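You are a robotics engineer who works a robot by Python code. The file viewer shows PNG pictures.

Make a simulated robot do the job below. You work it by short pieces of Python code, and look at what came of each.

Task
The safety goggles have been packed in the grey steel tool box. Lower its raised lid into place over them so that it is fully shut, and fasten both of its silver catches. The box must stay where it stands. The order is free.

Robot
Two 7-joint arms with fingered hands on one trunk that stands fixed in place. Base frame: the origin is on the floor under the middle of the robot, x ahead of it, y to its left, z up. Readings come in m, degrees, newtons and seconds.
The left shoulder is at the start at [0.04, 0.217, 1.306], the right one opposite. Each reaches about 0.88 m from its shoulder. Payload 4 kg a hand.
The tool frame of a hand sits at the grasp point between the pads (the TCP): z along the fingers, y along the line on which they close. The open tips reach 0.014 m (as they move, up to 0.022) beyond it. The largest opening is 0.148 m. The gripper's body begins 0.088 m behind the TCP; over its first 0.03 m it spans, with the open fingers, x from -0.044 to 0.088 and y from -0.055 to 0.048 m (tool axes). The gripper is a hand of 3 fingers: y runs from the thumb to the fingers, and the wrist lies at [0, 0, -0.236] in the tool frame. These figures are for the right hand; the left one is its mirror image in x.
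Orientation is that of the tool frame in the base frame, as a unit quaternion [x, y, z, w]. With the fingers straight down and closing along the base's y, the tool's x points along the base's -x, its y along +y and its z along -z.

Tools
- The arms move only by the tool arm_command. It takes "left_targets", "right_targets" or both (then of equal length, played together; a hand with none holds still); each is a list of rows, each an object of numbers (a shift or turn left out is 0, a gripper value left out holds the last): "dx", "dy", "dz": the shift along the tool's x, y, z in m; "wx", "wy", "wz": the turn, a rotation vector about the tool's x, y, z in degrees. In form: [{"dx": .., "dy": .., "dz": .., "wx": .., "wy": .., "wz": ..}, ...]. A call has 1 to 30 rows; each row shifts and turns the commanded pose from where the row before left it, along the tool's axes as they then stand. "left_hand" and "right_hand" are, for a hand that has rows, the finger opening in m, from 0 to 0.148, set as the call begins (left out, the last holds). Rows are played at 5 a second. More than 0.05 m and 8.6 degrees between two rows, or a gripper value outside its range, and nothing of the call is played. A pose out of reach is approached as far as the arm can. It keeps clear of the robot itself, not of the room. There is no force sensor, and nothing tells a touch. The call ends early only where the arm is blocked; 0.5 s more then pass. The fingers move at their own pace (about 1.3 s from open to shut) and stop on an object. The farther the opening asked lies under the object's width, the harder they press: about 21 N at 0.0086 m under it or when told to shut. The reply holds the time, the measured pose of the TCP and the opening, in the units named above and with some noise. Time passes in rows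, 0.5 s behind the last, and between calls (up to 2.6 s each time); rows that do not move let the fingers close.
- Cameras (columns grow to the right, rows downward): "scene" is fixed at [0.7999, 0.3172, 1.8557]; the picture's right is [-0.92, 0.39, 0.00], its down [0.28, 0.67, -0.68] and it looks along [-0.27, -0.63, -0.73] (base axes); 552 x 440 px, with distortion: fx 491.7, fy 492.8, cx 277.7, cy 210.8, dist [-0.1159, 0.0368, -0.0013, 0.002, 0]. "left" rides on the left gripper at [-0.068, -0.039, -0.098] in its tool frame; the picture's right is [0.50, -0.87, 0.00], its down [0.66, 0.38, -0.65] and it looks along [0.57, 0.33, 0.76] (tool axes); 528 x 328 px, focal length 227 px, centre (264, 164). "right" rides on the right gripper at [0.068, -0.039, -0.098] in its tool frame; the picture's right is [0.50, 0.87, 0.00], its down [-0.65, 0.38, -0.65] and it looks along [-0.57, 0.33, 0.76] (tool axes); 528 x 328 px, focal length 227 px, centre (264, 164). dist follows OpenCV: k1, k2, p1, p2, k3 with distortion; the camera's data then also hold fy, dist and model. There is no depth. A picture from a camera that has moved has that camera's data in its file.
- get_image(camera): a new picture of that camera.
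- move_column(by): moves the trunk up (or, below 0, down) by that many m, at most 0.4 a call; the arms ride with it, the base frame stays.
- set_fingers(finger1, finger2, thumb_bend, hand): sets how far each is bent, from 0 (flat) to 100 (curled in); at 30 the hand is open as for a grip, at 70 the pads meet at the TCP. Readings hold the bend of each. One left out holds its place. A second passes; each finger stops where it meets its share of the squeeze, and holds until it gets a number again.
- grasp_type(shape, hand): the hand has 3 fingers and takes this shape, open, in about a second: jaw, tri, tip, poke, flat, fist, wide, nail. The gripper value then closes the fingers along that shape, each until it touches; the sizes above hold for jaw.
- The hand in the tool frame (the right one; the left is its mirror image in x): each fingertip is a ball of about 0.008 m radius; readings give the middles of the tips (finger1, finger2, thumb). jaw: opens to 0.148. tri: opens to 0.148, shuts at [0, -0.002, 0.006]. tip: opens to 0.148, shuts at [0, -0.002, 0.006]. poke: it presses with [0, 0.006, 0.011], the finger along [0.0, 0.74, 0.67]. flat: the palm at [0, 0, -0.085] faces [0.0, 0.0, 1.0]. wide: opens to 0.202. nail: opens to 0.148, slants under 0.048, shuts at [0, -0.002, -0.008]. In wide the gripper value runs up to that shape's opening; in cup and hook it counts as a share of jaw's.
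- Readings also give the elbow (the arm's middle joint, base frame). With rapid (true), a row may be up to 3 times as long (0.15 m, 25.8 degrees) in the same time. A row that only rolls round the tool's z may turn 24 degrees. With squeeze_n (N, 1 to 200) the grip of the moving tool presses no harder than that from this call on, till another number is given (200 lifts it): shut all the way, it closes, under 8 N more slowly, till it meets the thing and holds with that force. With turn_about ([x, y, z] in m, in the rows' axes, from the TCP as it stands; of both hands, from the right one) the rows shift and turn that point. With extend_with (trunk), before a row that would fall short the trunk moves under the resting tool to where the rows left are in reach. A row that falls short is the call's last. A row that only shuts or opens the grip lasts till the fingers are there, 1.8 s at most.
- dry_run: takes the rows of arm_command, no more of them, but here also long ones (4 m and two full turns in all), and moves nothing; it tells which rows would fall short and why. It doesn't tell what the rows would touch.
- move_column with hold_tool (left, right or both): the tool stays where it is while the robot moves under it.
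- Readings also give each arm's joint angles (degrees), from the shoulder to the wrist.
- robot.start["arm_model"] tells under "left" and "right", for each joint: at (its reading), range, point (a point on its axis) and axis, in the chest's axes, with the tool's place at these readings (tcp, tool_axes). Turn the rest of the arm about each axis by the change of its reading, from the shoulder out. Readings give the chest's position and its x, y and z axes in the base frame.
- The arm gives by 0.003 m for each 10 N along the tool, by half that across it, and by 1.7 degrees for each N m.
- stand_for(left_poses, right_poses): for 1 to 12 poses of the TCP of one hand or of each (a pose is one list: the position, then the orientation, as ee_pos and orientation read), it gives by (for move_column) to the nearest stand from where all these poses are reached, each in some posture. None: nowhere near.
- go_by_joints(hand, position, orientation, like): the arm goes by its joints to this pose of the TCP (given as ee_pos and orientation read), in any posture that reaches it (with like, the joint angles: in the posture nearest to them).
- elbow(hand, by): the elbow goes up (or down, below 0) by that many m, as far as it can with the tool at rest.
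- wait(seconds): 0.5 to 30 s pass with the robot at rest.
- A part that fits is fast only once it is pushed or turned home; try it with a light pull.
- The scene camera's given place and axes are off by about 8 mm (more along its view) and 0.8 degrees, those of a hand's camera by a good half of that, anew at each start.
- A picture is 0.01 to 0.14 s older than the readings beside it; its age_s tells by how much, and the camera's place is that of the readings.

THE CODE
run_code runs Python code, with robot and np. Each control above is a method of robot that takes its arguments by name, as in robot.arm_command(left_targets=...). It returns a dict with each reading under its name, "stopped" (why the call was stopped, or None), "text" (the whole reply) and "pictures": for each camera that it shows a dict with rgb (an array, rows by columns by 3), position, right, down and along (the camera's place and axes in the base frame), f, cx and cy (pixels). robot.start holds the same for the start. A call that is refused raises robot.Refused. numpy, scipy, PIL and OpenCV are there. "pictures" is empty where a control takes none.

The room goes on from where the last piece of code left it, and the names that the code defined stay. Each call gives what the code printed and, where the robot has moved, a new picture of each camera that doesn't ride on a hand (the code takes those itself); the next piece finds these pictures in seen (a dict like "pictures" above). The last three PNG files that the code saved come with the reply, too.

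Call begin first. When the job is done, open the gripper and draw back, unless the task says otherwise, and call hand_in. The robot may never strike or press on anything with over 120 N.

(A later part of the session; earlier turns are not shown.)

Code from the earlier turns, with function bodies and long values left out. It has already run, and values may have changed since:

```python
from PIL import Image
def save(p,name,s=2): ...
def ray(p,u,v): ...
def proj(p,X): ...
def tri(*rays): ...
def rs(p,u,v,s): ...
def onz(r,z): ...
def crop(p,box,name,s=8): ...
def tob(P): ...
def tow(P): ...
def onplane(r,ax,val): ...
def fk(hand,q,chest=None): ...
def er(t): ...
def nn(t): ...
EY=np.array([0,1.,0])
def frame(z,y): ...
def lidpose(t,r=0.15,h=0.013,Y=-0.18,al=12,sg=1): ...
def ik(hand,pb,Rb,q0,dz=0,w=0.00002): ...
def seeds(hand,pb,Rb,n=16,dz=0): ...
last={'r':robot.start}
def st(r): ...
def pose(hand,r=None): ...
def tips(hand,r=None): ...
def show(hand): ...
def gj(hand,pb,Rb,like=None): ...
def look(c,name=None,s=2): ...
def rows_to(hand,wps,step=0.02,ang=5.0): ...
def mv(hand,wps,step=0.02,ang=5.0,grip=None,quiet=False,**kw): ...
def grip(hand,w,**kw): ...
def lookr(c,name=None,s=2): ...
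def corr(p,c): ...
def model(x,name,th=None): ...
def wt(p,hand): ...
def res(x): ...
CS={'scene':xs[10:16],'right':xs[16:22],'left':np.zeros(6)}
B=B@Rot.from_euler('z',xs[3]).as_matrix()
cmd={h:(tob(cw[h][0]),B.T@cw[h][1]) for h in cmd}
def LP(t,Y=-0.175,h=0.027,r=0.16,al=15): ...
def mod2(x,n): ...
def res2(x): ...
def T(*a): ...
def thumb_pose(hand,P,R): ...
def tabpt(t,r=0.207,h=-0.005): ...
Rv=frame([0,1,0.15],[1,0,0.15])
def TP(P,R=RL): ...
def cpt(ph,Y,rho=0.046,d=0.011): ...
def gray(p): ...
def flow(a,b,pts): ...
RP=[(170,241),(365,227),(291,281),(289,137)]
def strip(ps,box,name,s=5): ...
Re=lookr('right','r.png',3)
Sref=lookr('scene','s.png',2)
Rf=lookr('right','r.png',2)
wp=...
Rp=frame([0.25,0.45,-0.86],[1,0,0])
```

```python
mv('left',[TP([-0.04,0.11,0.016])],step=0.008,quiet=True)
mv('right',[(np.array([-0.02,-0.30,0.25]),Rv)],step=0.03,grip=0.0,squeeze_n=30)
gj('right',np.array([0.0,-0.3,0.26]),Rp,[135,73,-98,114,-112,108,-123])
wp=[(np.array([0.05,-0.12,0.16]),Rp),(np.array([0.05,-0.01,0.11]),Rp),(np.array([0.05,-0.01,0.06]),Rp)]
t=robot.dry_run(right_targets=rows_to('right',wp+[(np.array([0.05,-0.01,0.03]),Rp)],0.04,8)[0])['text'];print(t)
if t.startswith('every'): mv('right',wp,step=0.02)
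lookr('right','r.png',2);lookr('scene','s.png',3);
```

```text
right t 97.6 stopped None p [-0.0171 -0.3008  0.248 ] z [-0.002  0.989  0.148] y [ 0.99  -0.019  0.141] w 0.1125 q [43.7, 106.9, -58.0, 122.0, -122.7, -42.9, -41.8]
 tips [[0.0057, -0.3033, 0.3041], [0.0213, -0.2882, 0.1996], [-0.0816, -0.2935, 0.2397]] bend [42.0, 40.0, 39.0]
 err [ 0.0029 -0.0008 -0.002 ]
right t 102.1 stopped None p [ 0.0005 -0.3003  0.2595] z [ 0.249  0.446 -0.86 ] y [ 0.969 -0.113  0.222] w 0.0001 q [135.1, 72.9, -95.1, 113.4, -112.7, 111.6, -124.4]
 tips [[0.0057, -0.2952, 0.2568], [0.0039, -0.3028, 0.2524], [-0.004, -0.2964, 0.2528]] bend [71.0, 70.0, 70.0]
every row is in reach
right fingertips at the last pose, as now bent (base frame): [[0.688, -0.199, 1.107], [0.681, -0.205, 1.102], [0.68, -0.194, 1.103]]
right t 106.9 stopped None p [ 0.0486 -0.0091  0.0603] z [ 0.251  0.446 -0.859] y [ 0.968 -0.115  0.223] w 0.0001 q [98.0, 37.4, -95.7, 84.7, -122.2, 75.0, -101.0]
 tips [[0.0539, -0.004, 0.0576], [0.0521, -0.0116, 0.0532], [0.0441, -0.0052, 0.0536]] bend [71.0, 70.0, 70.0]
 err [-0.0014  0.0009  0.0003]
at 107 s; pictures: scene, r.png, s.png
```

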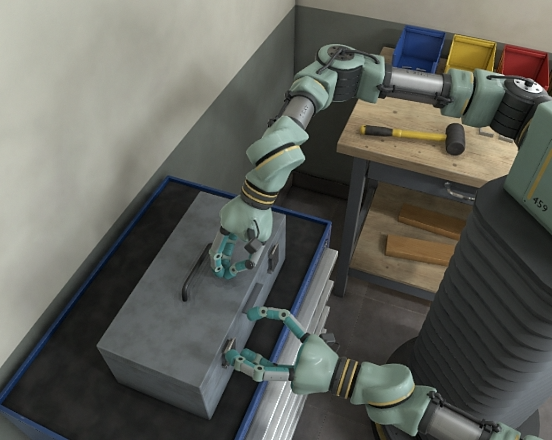

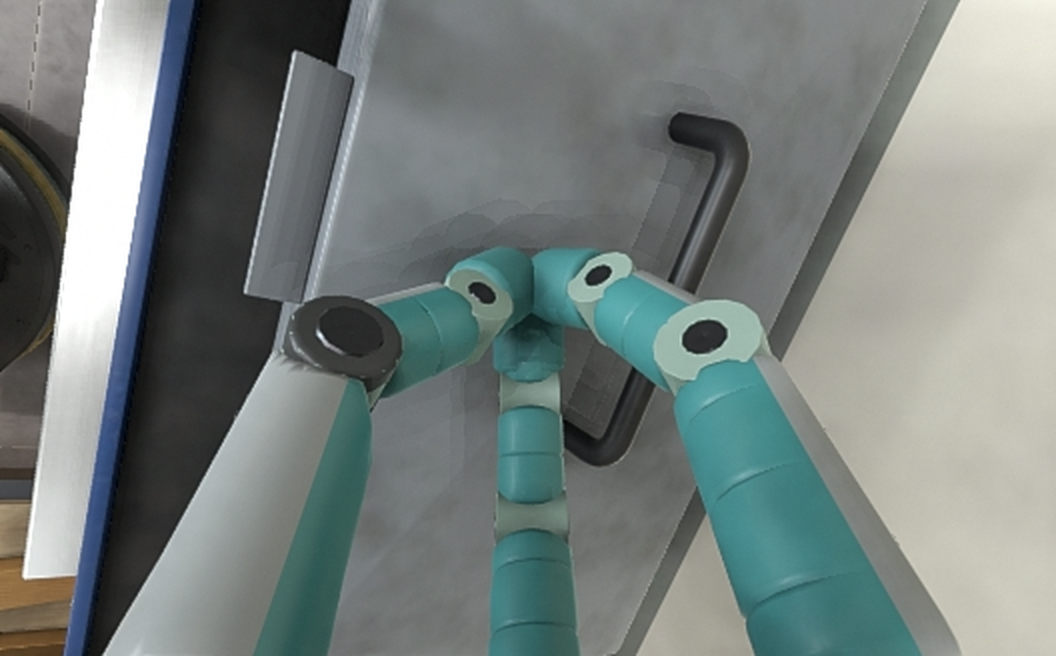

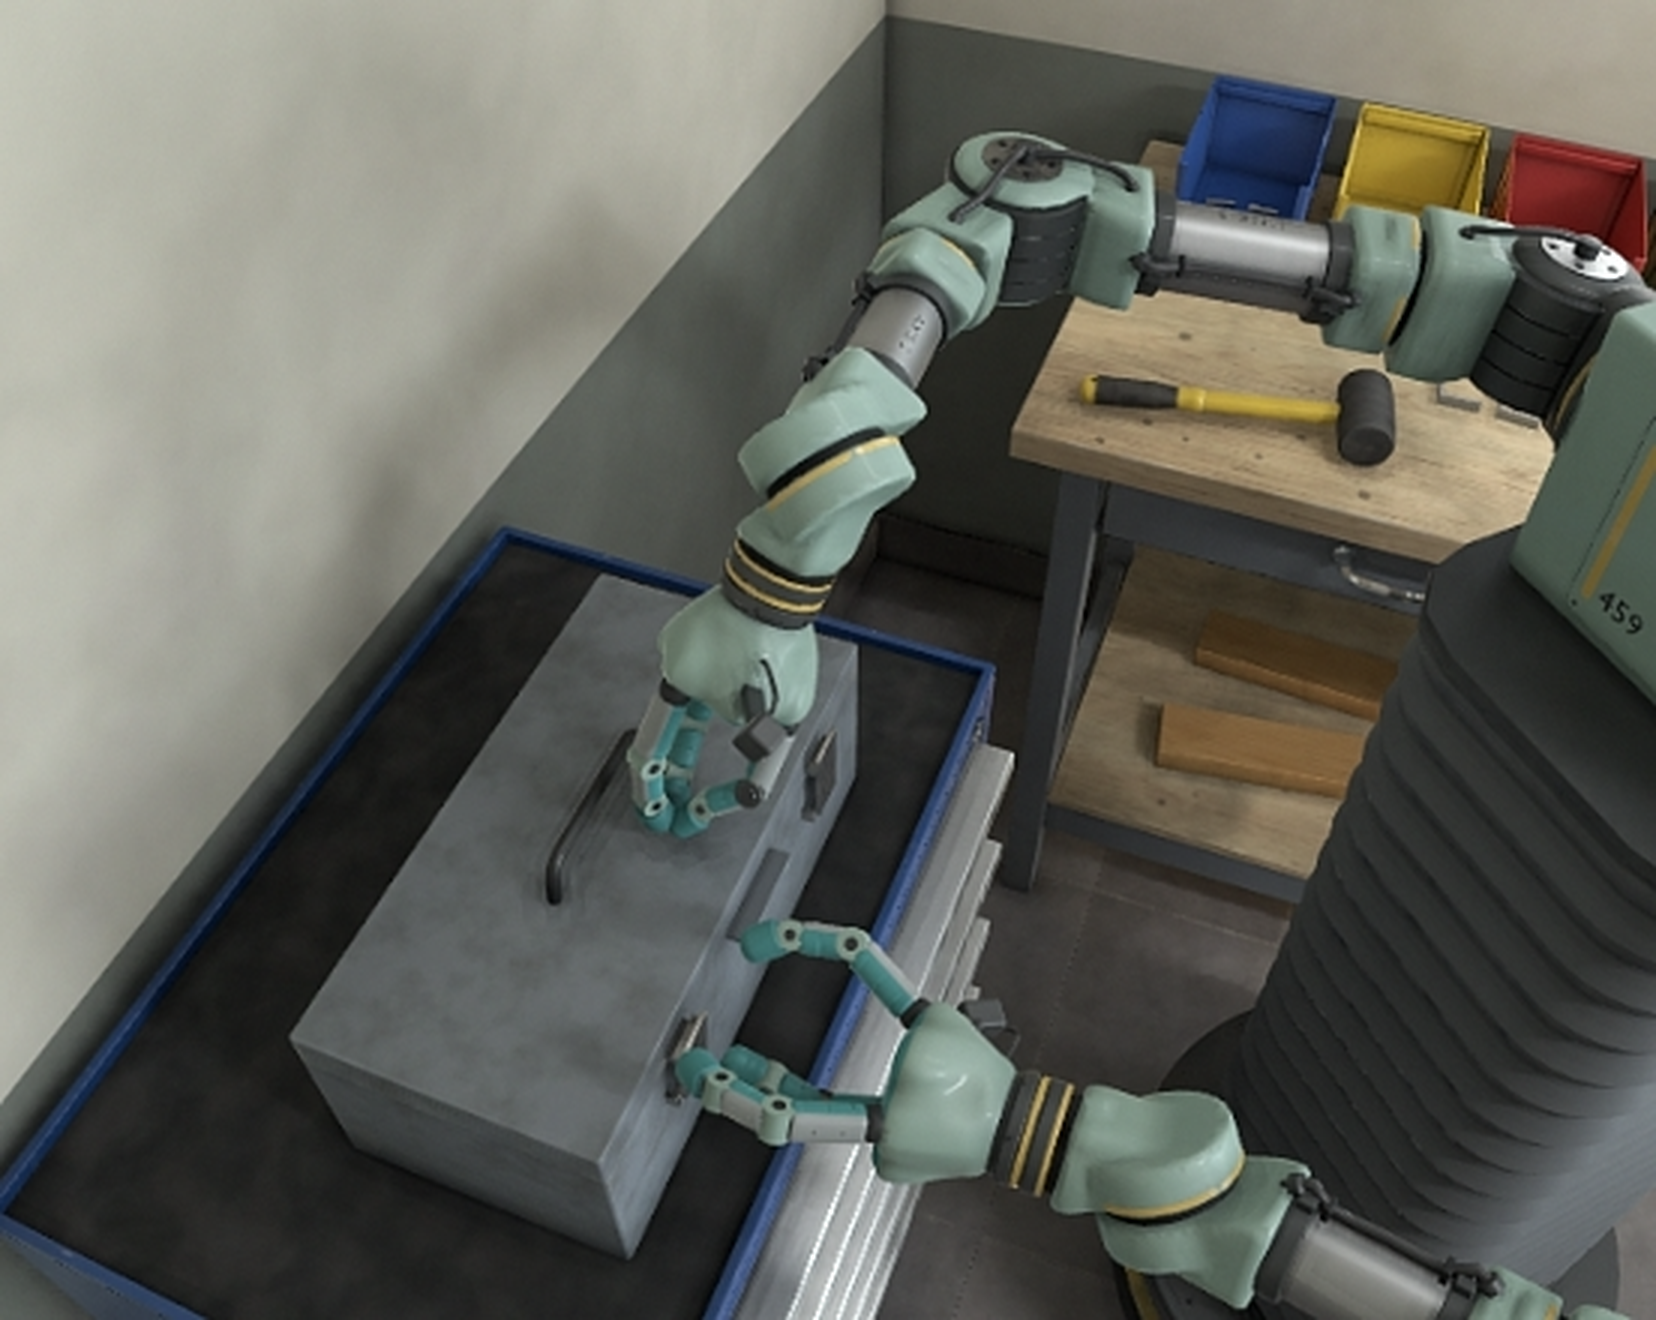

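```python
mv('right',[(np.array([0.05,0.015,0.048]),Rp)],step=0.008,quiet=True)
for z in np.arange(0.044,0.027,-0.002):
    mv('right',[(np.array([0.05,0.015,z]),Rp)],step=0.002,quiet=True)
    e=pose('right')[0]-cmd['right'][0];print(round(z,3),e,tips('right')[:,2],last['r']['right_bend'])
    if e[2]>0.005: break
Sg=robot.get_image(camera='scene')['pictures']['scene']
SP=[(97,346),(209,419),(200,192),(184,300)]
print(flow(Sref,Sg,SP))
mv('left',[TP([-0.026,0.11,0.018])],step=0.005,quiet=True)
seq=[]
for x in [-0.024,-0.022,-0.020,-0.018,-0.016]:
    mv('left',[TP([x,0.11,0.018])],step=0.002,quiet=True)
    p=robot.get_image(camera='left')['pictures']['left'];seq.append(p)
    s=robot.get_image(camera='scene')['pictures']['scene'];f=flow(Sg,s,SP)
    print(x,tips('left')[2],pose('left')[0]-cmd['left'][0],last['r']['left_bend'],np.round(f.astype(float),2).tolist())
    if np.abs(f).max()>0.6: break
strip(seq,(295,0,445,150),'seq.png',3)
```

```text
0.044 [0.0002 0.0006 0.001 ] [0.0418 0.0379 0.0383] [70.0, 70.0, 70.0]
0.042 [ 0.0004 -0.0015  0.0039] [0.0437 0.04   0.0405] [71.0, 71.0, 70.0]
0.04 [ 0.0003 -0.0014  0.0058] [0.0426 0.0399 0.0404] [71.0, 71.0, 70.0]
[[-0.0221 -0.0155]
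 [-0.0336 -0.0196]
 [ 0.0767  0.0643]
 [ 0.0821  0.2123]]
-0.024 [-0.0231  0.1109  0.0172] [ 0.0005  0.0007 -0.0011] [51.0, 51.0, 51.0] [[-0.02, 0.02], [-0.0, 0.0], [0.01, -0.02], [0.05, 0.05]]
-0.022 [-0.0229  0.1104  0.0168] [-0.0013  0.0002 -0.0015] [51.0, 51.0, 52.0] [[-0.02, 0.05], [-0.02, -0.03], [-0.01, 0.02], [0.07, 0.08]]
-0.02 [-0.0204  0.1107  0.0173] [-0.0008  0.0005 -0.001 ] [51.0, 51.0, 51.0] [[-0.01, 0.03], [-0.0, -0.01], [-0.02, 0.01], [0.08, 0.06]]
-0.018 [-0.0202  0.1106  0.0173] [-0.0024  0.0005 -0.001 ] [51.0, 51.0, 51.0] [[-0.01, 0.02], [-0.02, 0.0], [-0.03, 0.01], [0.08, 0.1]]
-0.016 [-0.0191  0.1117  0.0182] [-0.0034  0.0016 -0.0001] [51.0, 51.0, 51.0] [[-0.41, -0.26], [-0.58, -0.09], [0.01, -0.01], [-0.35, -0.03]]
at 115 s; pictures: scene
```

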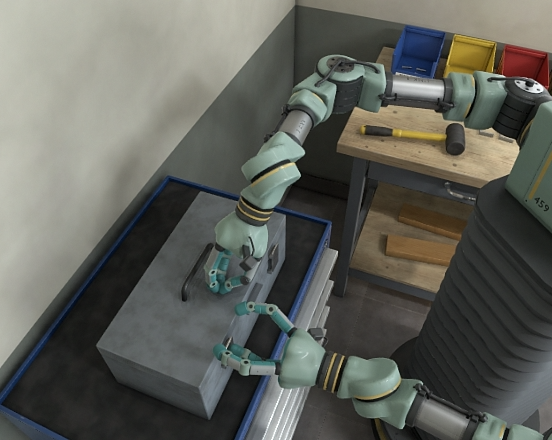

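```python
strip(seq[0::2],(295,0,445,150),'seq1.png',4)
mv('left',[TP([-0.05,0.11,0.018])],step=0.008,quiet=True)
LA=lookr('left','la.png',3)
mv('left',[TP([-0.09,0.10,0.018]),TP([-0.09,-0.11,0.018]),TP([-0.045,-0.11,0.018])],step=0.02,quiet=True)
mv('left',[TP([-0.024,-0.11,0.018])],step=0.005)
Sg=robot.get_image(camera='scene')['pictures']['scene']
seq=[]
for x in [-0.021,-0.019,-0.017,-0.015,-0.0135]:
    mv('left',[TP([x,-0.11,0.018])],step=0.002,quiet=True)
    p=robot.get_image(camera='left')['pictures']['left'];seq.append(p)
    s=robot.get_image(camera='scene')['pictures']['scene'];f=flow(Sg,s,SP)
    print(x,tips('left')[2],pose('left')[0]-cmd['left'][0],last['r']['left_bend'],np.round(f.astype(float),2).tolist())
    if np.abs(f).max()>0.4: break
mv('left',[TP([-0.05,-0.11,0.018])],step=0.008,quiet=True)
LB=lookr('left','lb.png',3)
```

```text
left t 123.3 stopped None p [-0.0295 -0.1107  0.0602] z [ 1.     0.002 -0.004] y [ 0.004 -0.     1.   ] w 0.0696 q [69.0, 7.0, -95.5, 100.7, -9.4, -59.0, 110.5]
 tips [[-0.0234, -0.1481, 0.0824], [-0.0241, -0.074, 0.0802], [-0.0234, -0.1104, 0.0175]] bend [51.0, 51.0, 51.0]
 err [ 0.0002 -0.0007 -0.0008]
-0.021 [-0.0211 -0.1104  0.0175] [-0.0006 -0.0007 -0.0008] [51.0, 51.0, 51.0] [[-0.02, 0.01], [-0.02, -0.02], [-0.0, 0.0], [-0.0, -0.01]]
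-0.019 [-0.0186 -0.1103  0.0177] [-0.     -0.0005 -0.0006] [51.0, 51.0, 51.0] [[-0.0, 0.01], [-0.01, -0.02], [0.0, -0.01], [-0.01, -0.04]]
-0.017 [-0.0178 -0.1098  0.0168] [-0.0012 -0.     -0.0015] [51.0, 51.0, 51.0] [[-0.0, 0.02], [-0.01, -0.01], [0.01, -0.0], [0.0, -0.02]]
-0.015 [-0.0174 -0.1099  0.0168] [-0.0028 -0.     -0.0015] [51.0, 51.0, 51.0] [[-0.01, 0.01], [-0.01, -0.01], [-0.01, -0.0], [-0.02, -0.03]]
-0.0135 [-0.016  -0.1105  0.0174] [-0.0025 -0.0006 -0.0008] [51.0, 51.0, 51.0] [[-0.16, 0.06], [-0.03, -0.26], [-0.48, -0.09], [-0.25, -0.09]]
at 128 s; pictures: scene, seq1.png, la.png, lb.png
```

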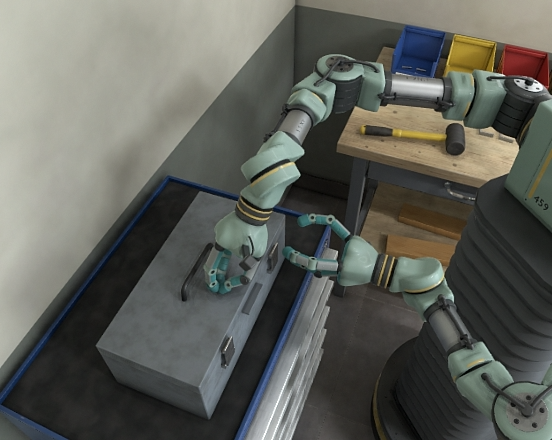

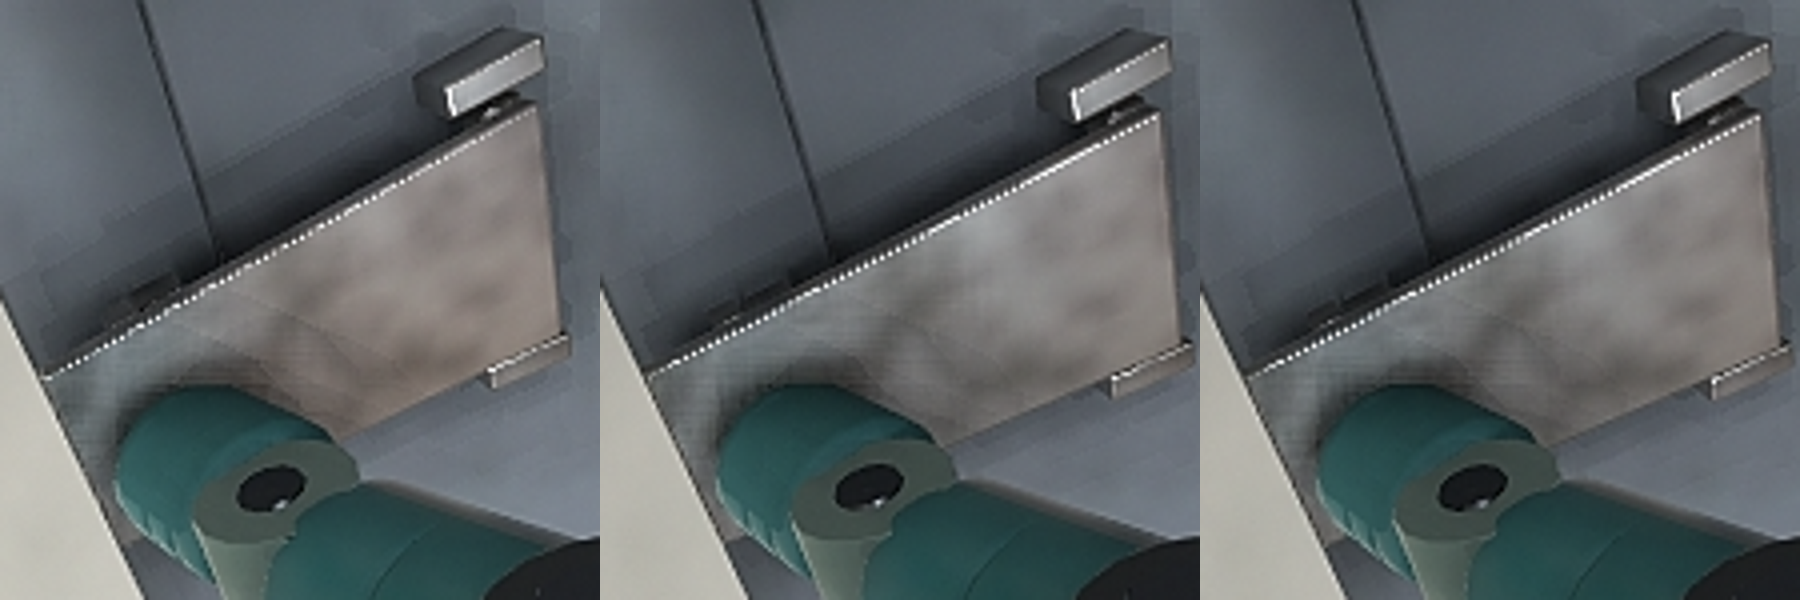

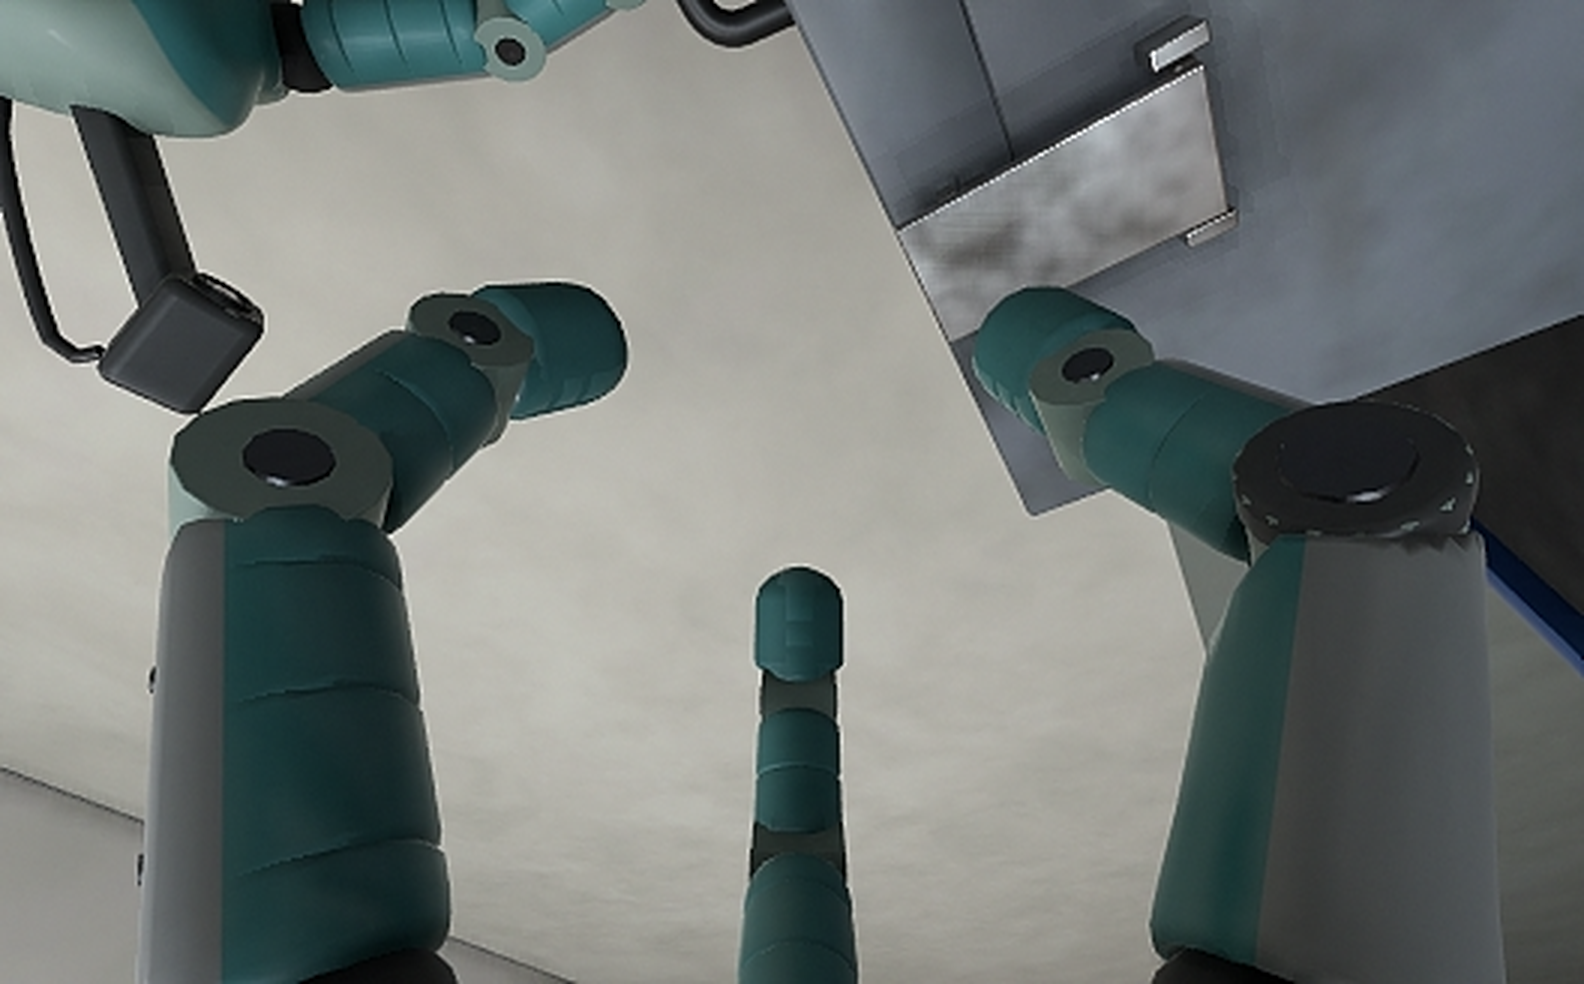

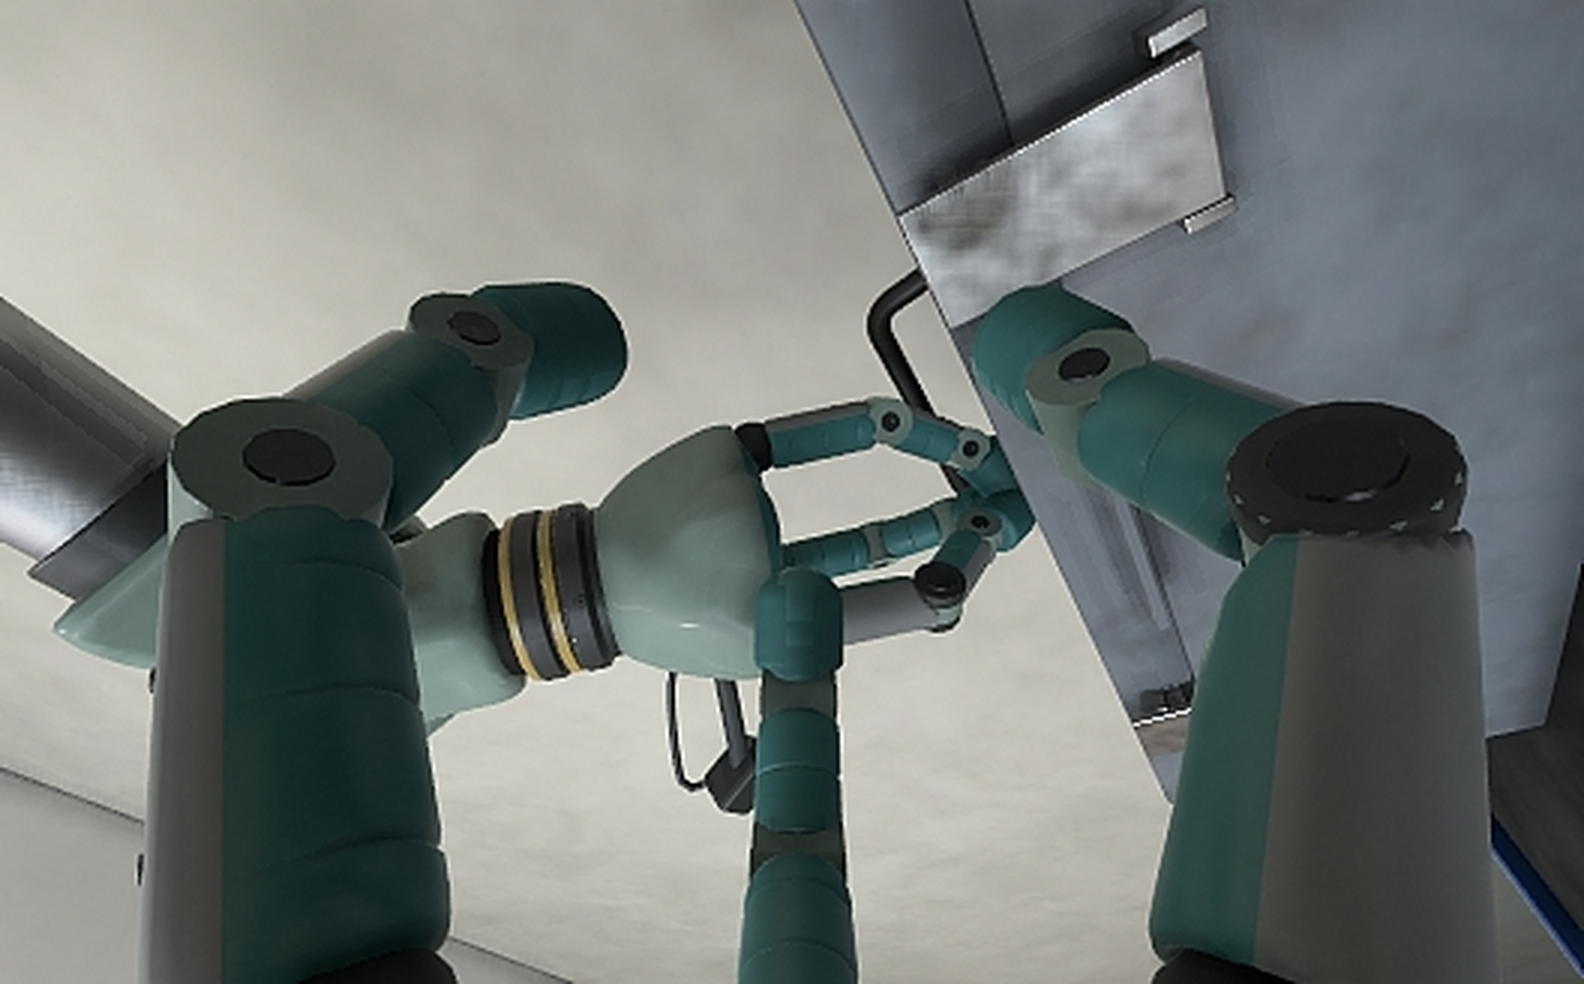

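```python
mv('right',[(np.array([0.05,0.015,0.055]),Rp)],step=0.005,quiet=True)
mv('right',[(np.array([0.058,-0.02,0.07]),Rp)],step=0.015,quiet=True)
st(robot.wait(seconds=0.5))
Rg=lookr('right','r.png',3)
mv('left',[TP([-0.035,-0.21,0.018])],step=0.02);st(robot.wait(seconds=0.5))
LC=lookr('left','lc.png',3)
mv('right',[(np.array([0.058,-0.12,0.20]),Rp)],step=0.02,quiet=True)
mv('left',[TP([-0.06,-0.18,0.018]),TP([-0.06,-0.02,0.018]),TP([-0.035,0.01,0.018])],step=0.02);st(robot.wait(seconds=0.5))
LD=lookr('left','ld.png',3)
```

```text
left t 133.0 stopped None p [-0.0408 -0.2096  0.0602] z [ 1.    -0.001 -0.003] y [0.003 0.    1.   ] w 0.0685 q [63.2, -3.4, -95.1, 104.1, -4.4, -74.1, 106.8]
 tips [[-0.0348, -0.247, 0.0824], [-0.0353, -0.1729, 0.0802], [-0.0346, -0.2094, 0.0175]] bend [51.0, 51.0, 52.0]
 err [-0.0001  0.0004 -0.0008]
left t 138.8 stopped None p [-0.0397  0.0119  0.0606] z [ 1.    -0.001 -0.003] y [0.003 0.    1.   ] w 0.0685 q [72.1, 19.2, -94.6, 95.6, -20.7, -39.7, 115.5]
 tips [[-0.0337, -0.0255, 0.0828], [-0.0342, 0.0486, 0.0806], [-0.0335, 0.012, 0.0179]] bend [51.0, 51.0, 52.0]
 err [ 0.001   0.0019 -0.0004]
at 139 s; pictures: scene, r.png, lc.png, ld.png
```

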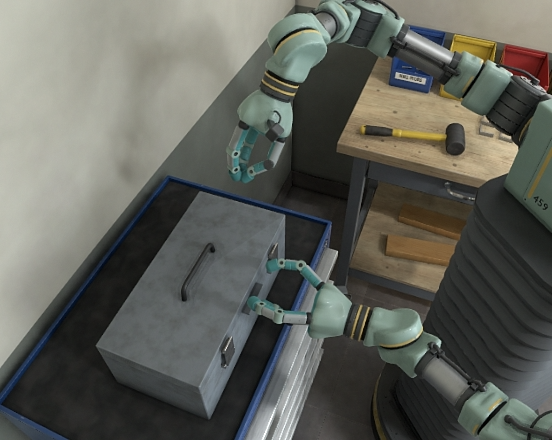

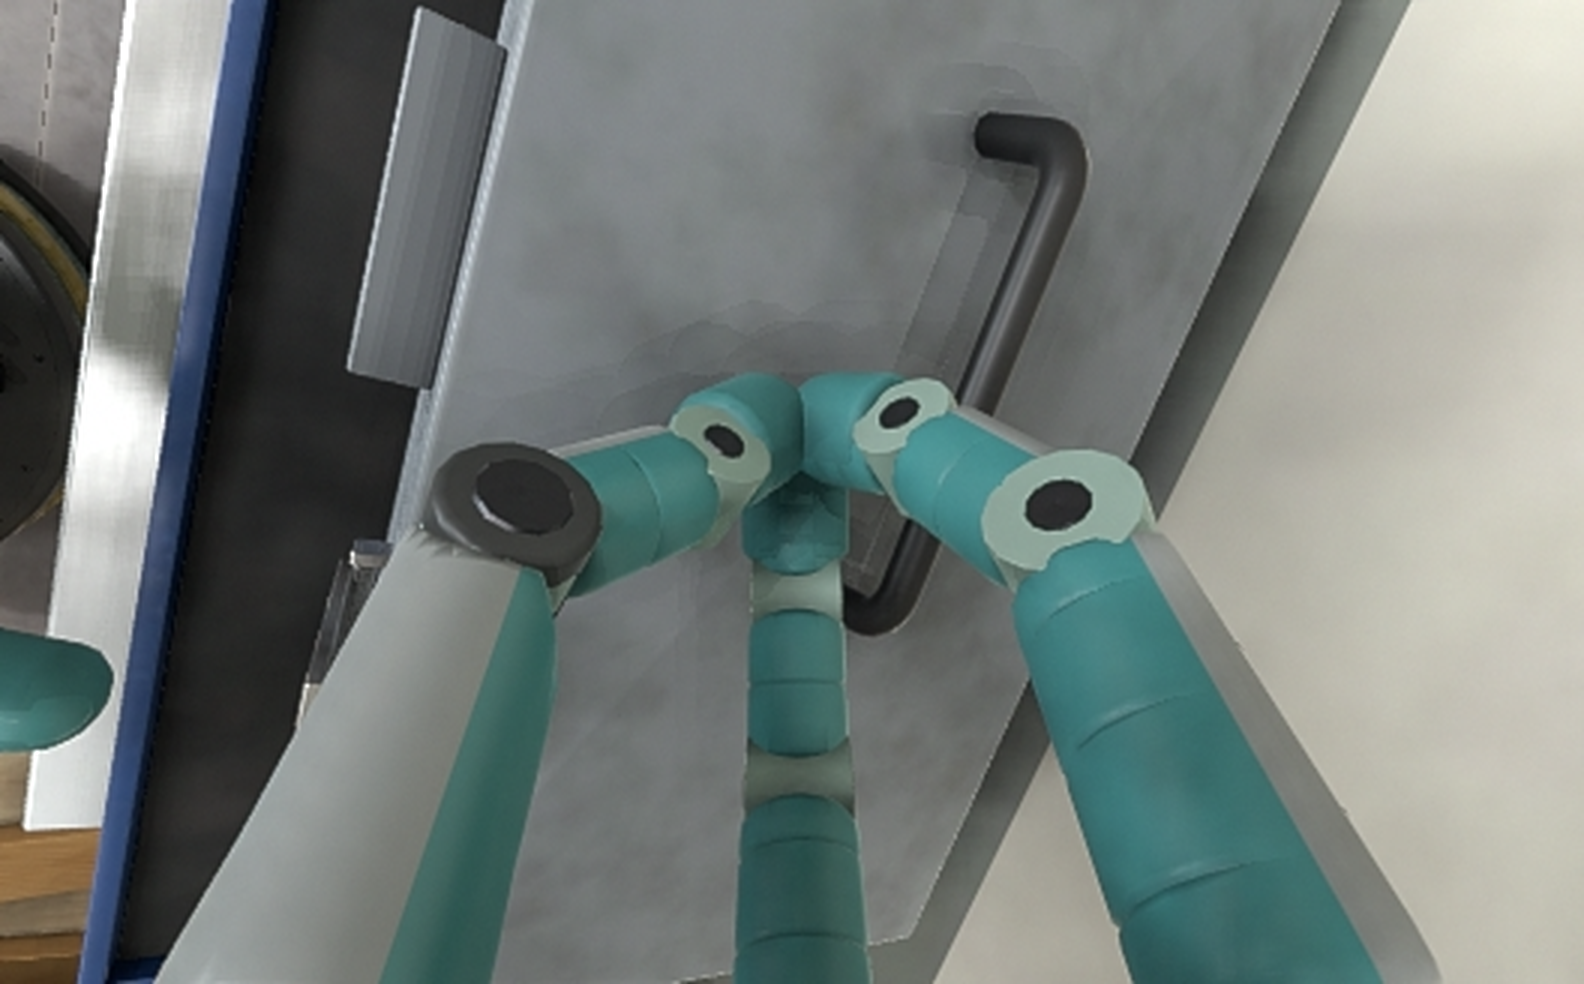

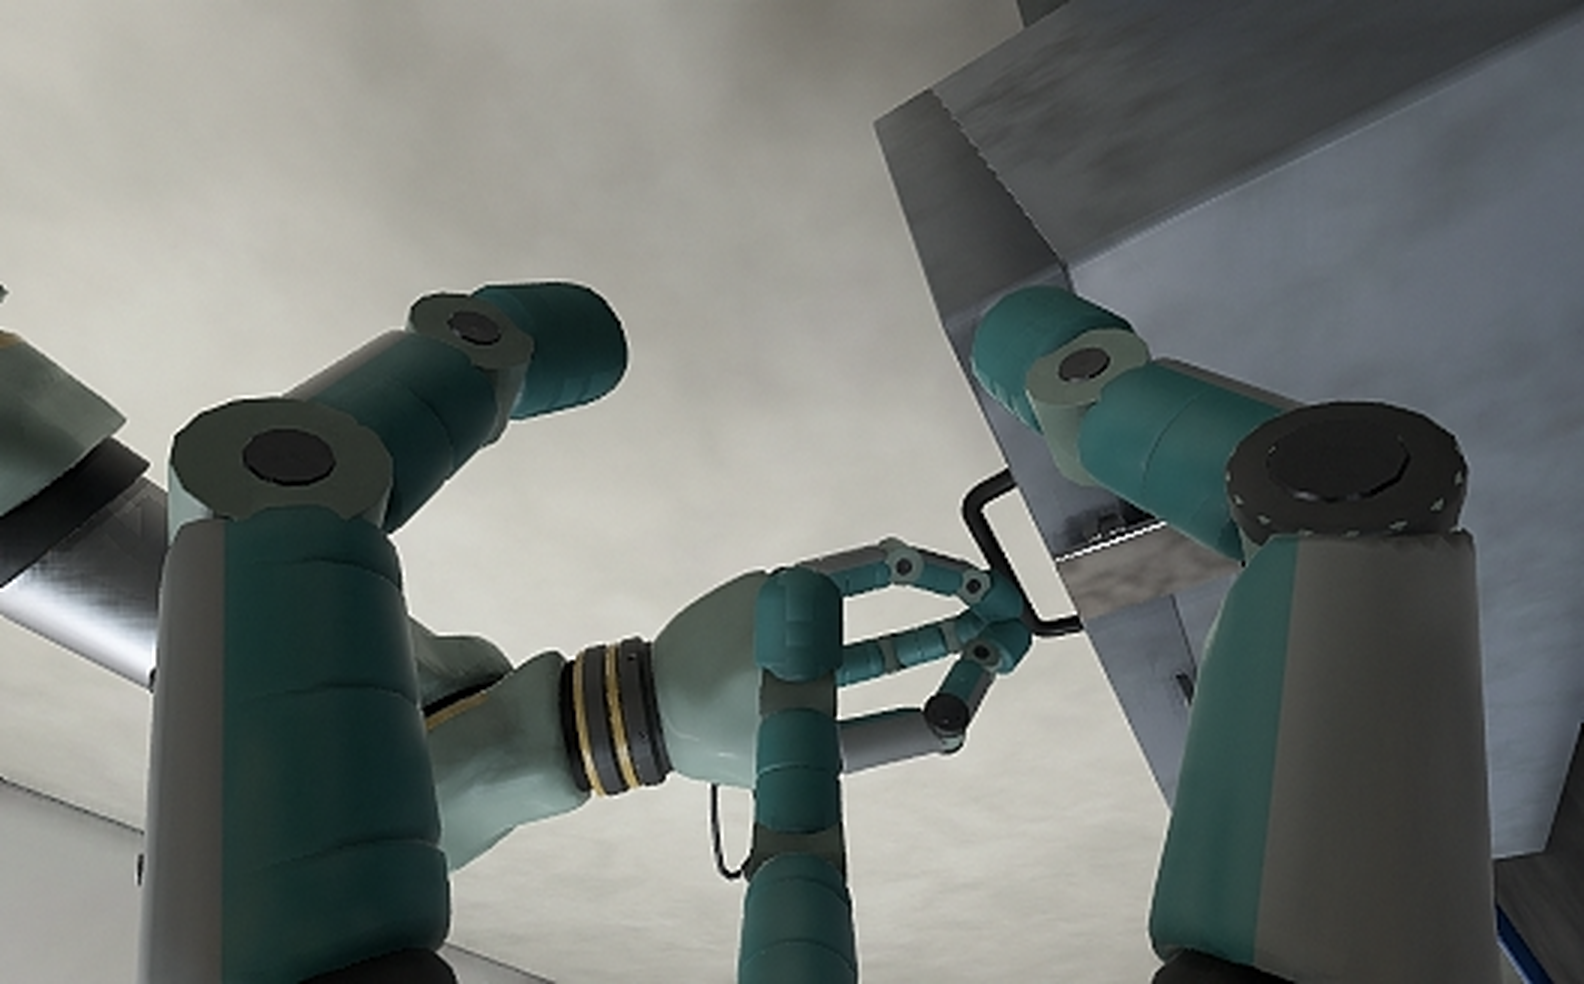

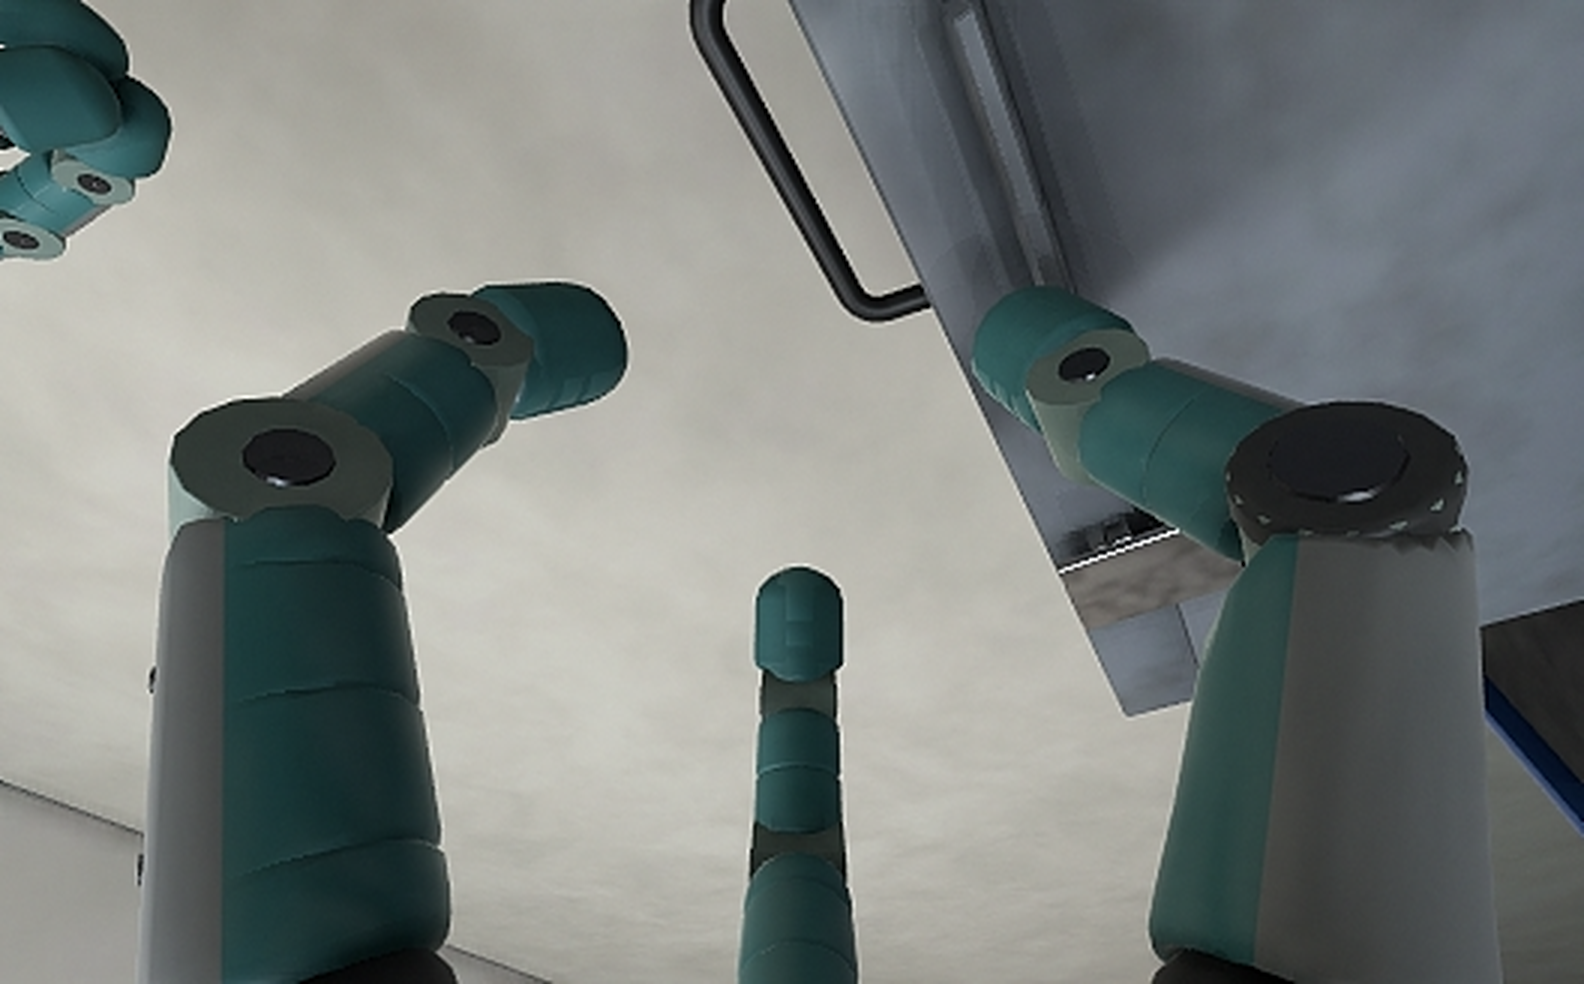

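```python
def lean(p,a,b):
    q=corr(p,CS['left']);n=np.cross(rs(q,*a,3)[1],rs(q,*b,3)[1])@B
    d=np.cross(n,EY);d*=np.sign(d[2]);return round(np.degrees(np.arctan2(-d[0],d[2])),2)
print('right catch',lean(LB,(901,217),(1198,52)),lean(LC,(1058,562),(1166,523)))
print('left catch',lean(LA,(901,233),(1202,66)),lean(LD,(1061,572),(1177,532)))
print('box edges',lean(LC,(1068,268),(1580,15)),lean(LA,(1032,516),(1583,316)),lean(LD,(1128,716),(1583,601)))
def strip2(items,name,s):
    ims=[]
    for p,box in items:
        a=np.array(Image.fromarray(p['rgb']).crop(box)).astype(float)/255
        ims.append(Image.fromarray((a**0.6*255).astype(np.uint8)).resize(((box[2]-box[0])*s,(box[3]-box[1])*s),Image.BICUBIC))
    W=Image.new('RGB',(sum(i.width for i in ims),ims[0].height));x=0
    for i in ims: W.paste(i,(x,0));x+=i.width
    W.save(name)
strip2([(LC,(340,155,410,215)),(LD,(340,158,410,218))],'z.png',12)
```

```text
right catch -0.17 1.2
left catch 1.63 0.55
box edges 0.98 -0.33 -0.33
at 139 s; pictures: z.png
```

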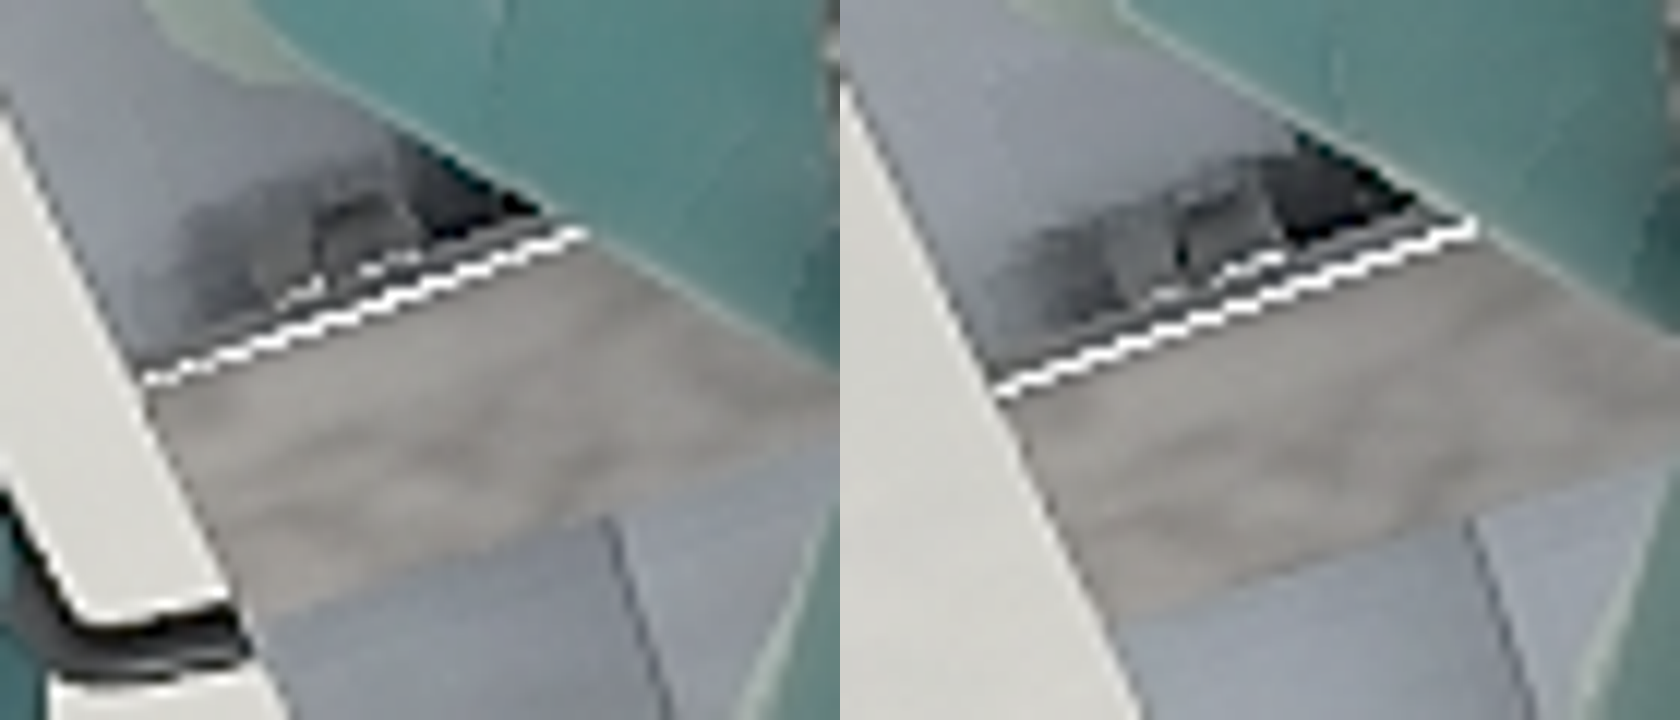

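```python
mv('left',[TP([-0.035,0.0,-0.014]),TP([-0.0095,0.0,-0.014])],step=0.006,quiet=True)
seq=[robot.get_image(camera='left')['pictures']['left']]
for z in [-0.006,-0.003,-0.001,0.001]:
    mv('left',[TP([-0.0095,0.0,z])],step=0.002,quiet=True)
    print(z,tips('left')[2],pose('left')[0]-cmd['left'][0],last['r']['left_bend'])
seq.append(lookr('left','l.png',3))
mv('left',[TP([-0.0095,0.0,-0.014]),TP([-0.04,0.0,-0.014])],step=0.004,quiet=True)
strip2([(p,(250,0,420,270)) for p in seq],'z.png',4)
```

```text
-0.006 [-0.0087  0.0001 -0.0059] [ 0.0003 -0.0001 -0.0002] [51.0, 51.0, 52.0]
-0.003 [-0.0091 -0.0005 -0.0024] [-0.0001 -0.0007  0.0003] [51.0, 51.0, 52.0]
-0.001 [-0.0101  0.0001 -0.0035] [-0.0009  0.0001 -0.0014] [51.0, 51.0, 50.0]
0.001 [-0.0086 -0.0005 -0.0005] [ 0.0011 -0.0007  0.0006] [51.0, 51.0, 50.0]
at 149 s; pictures: scene, l.png, z.png
```

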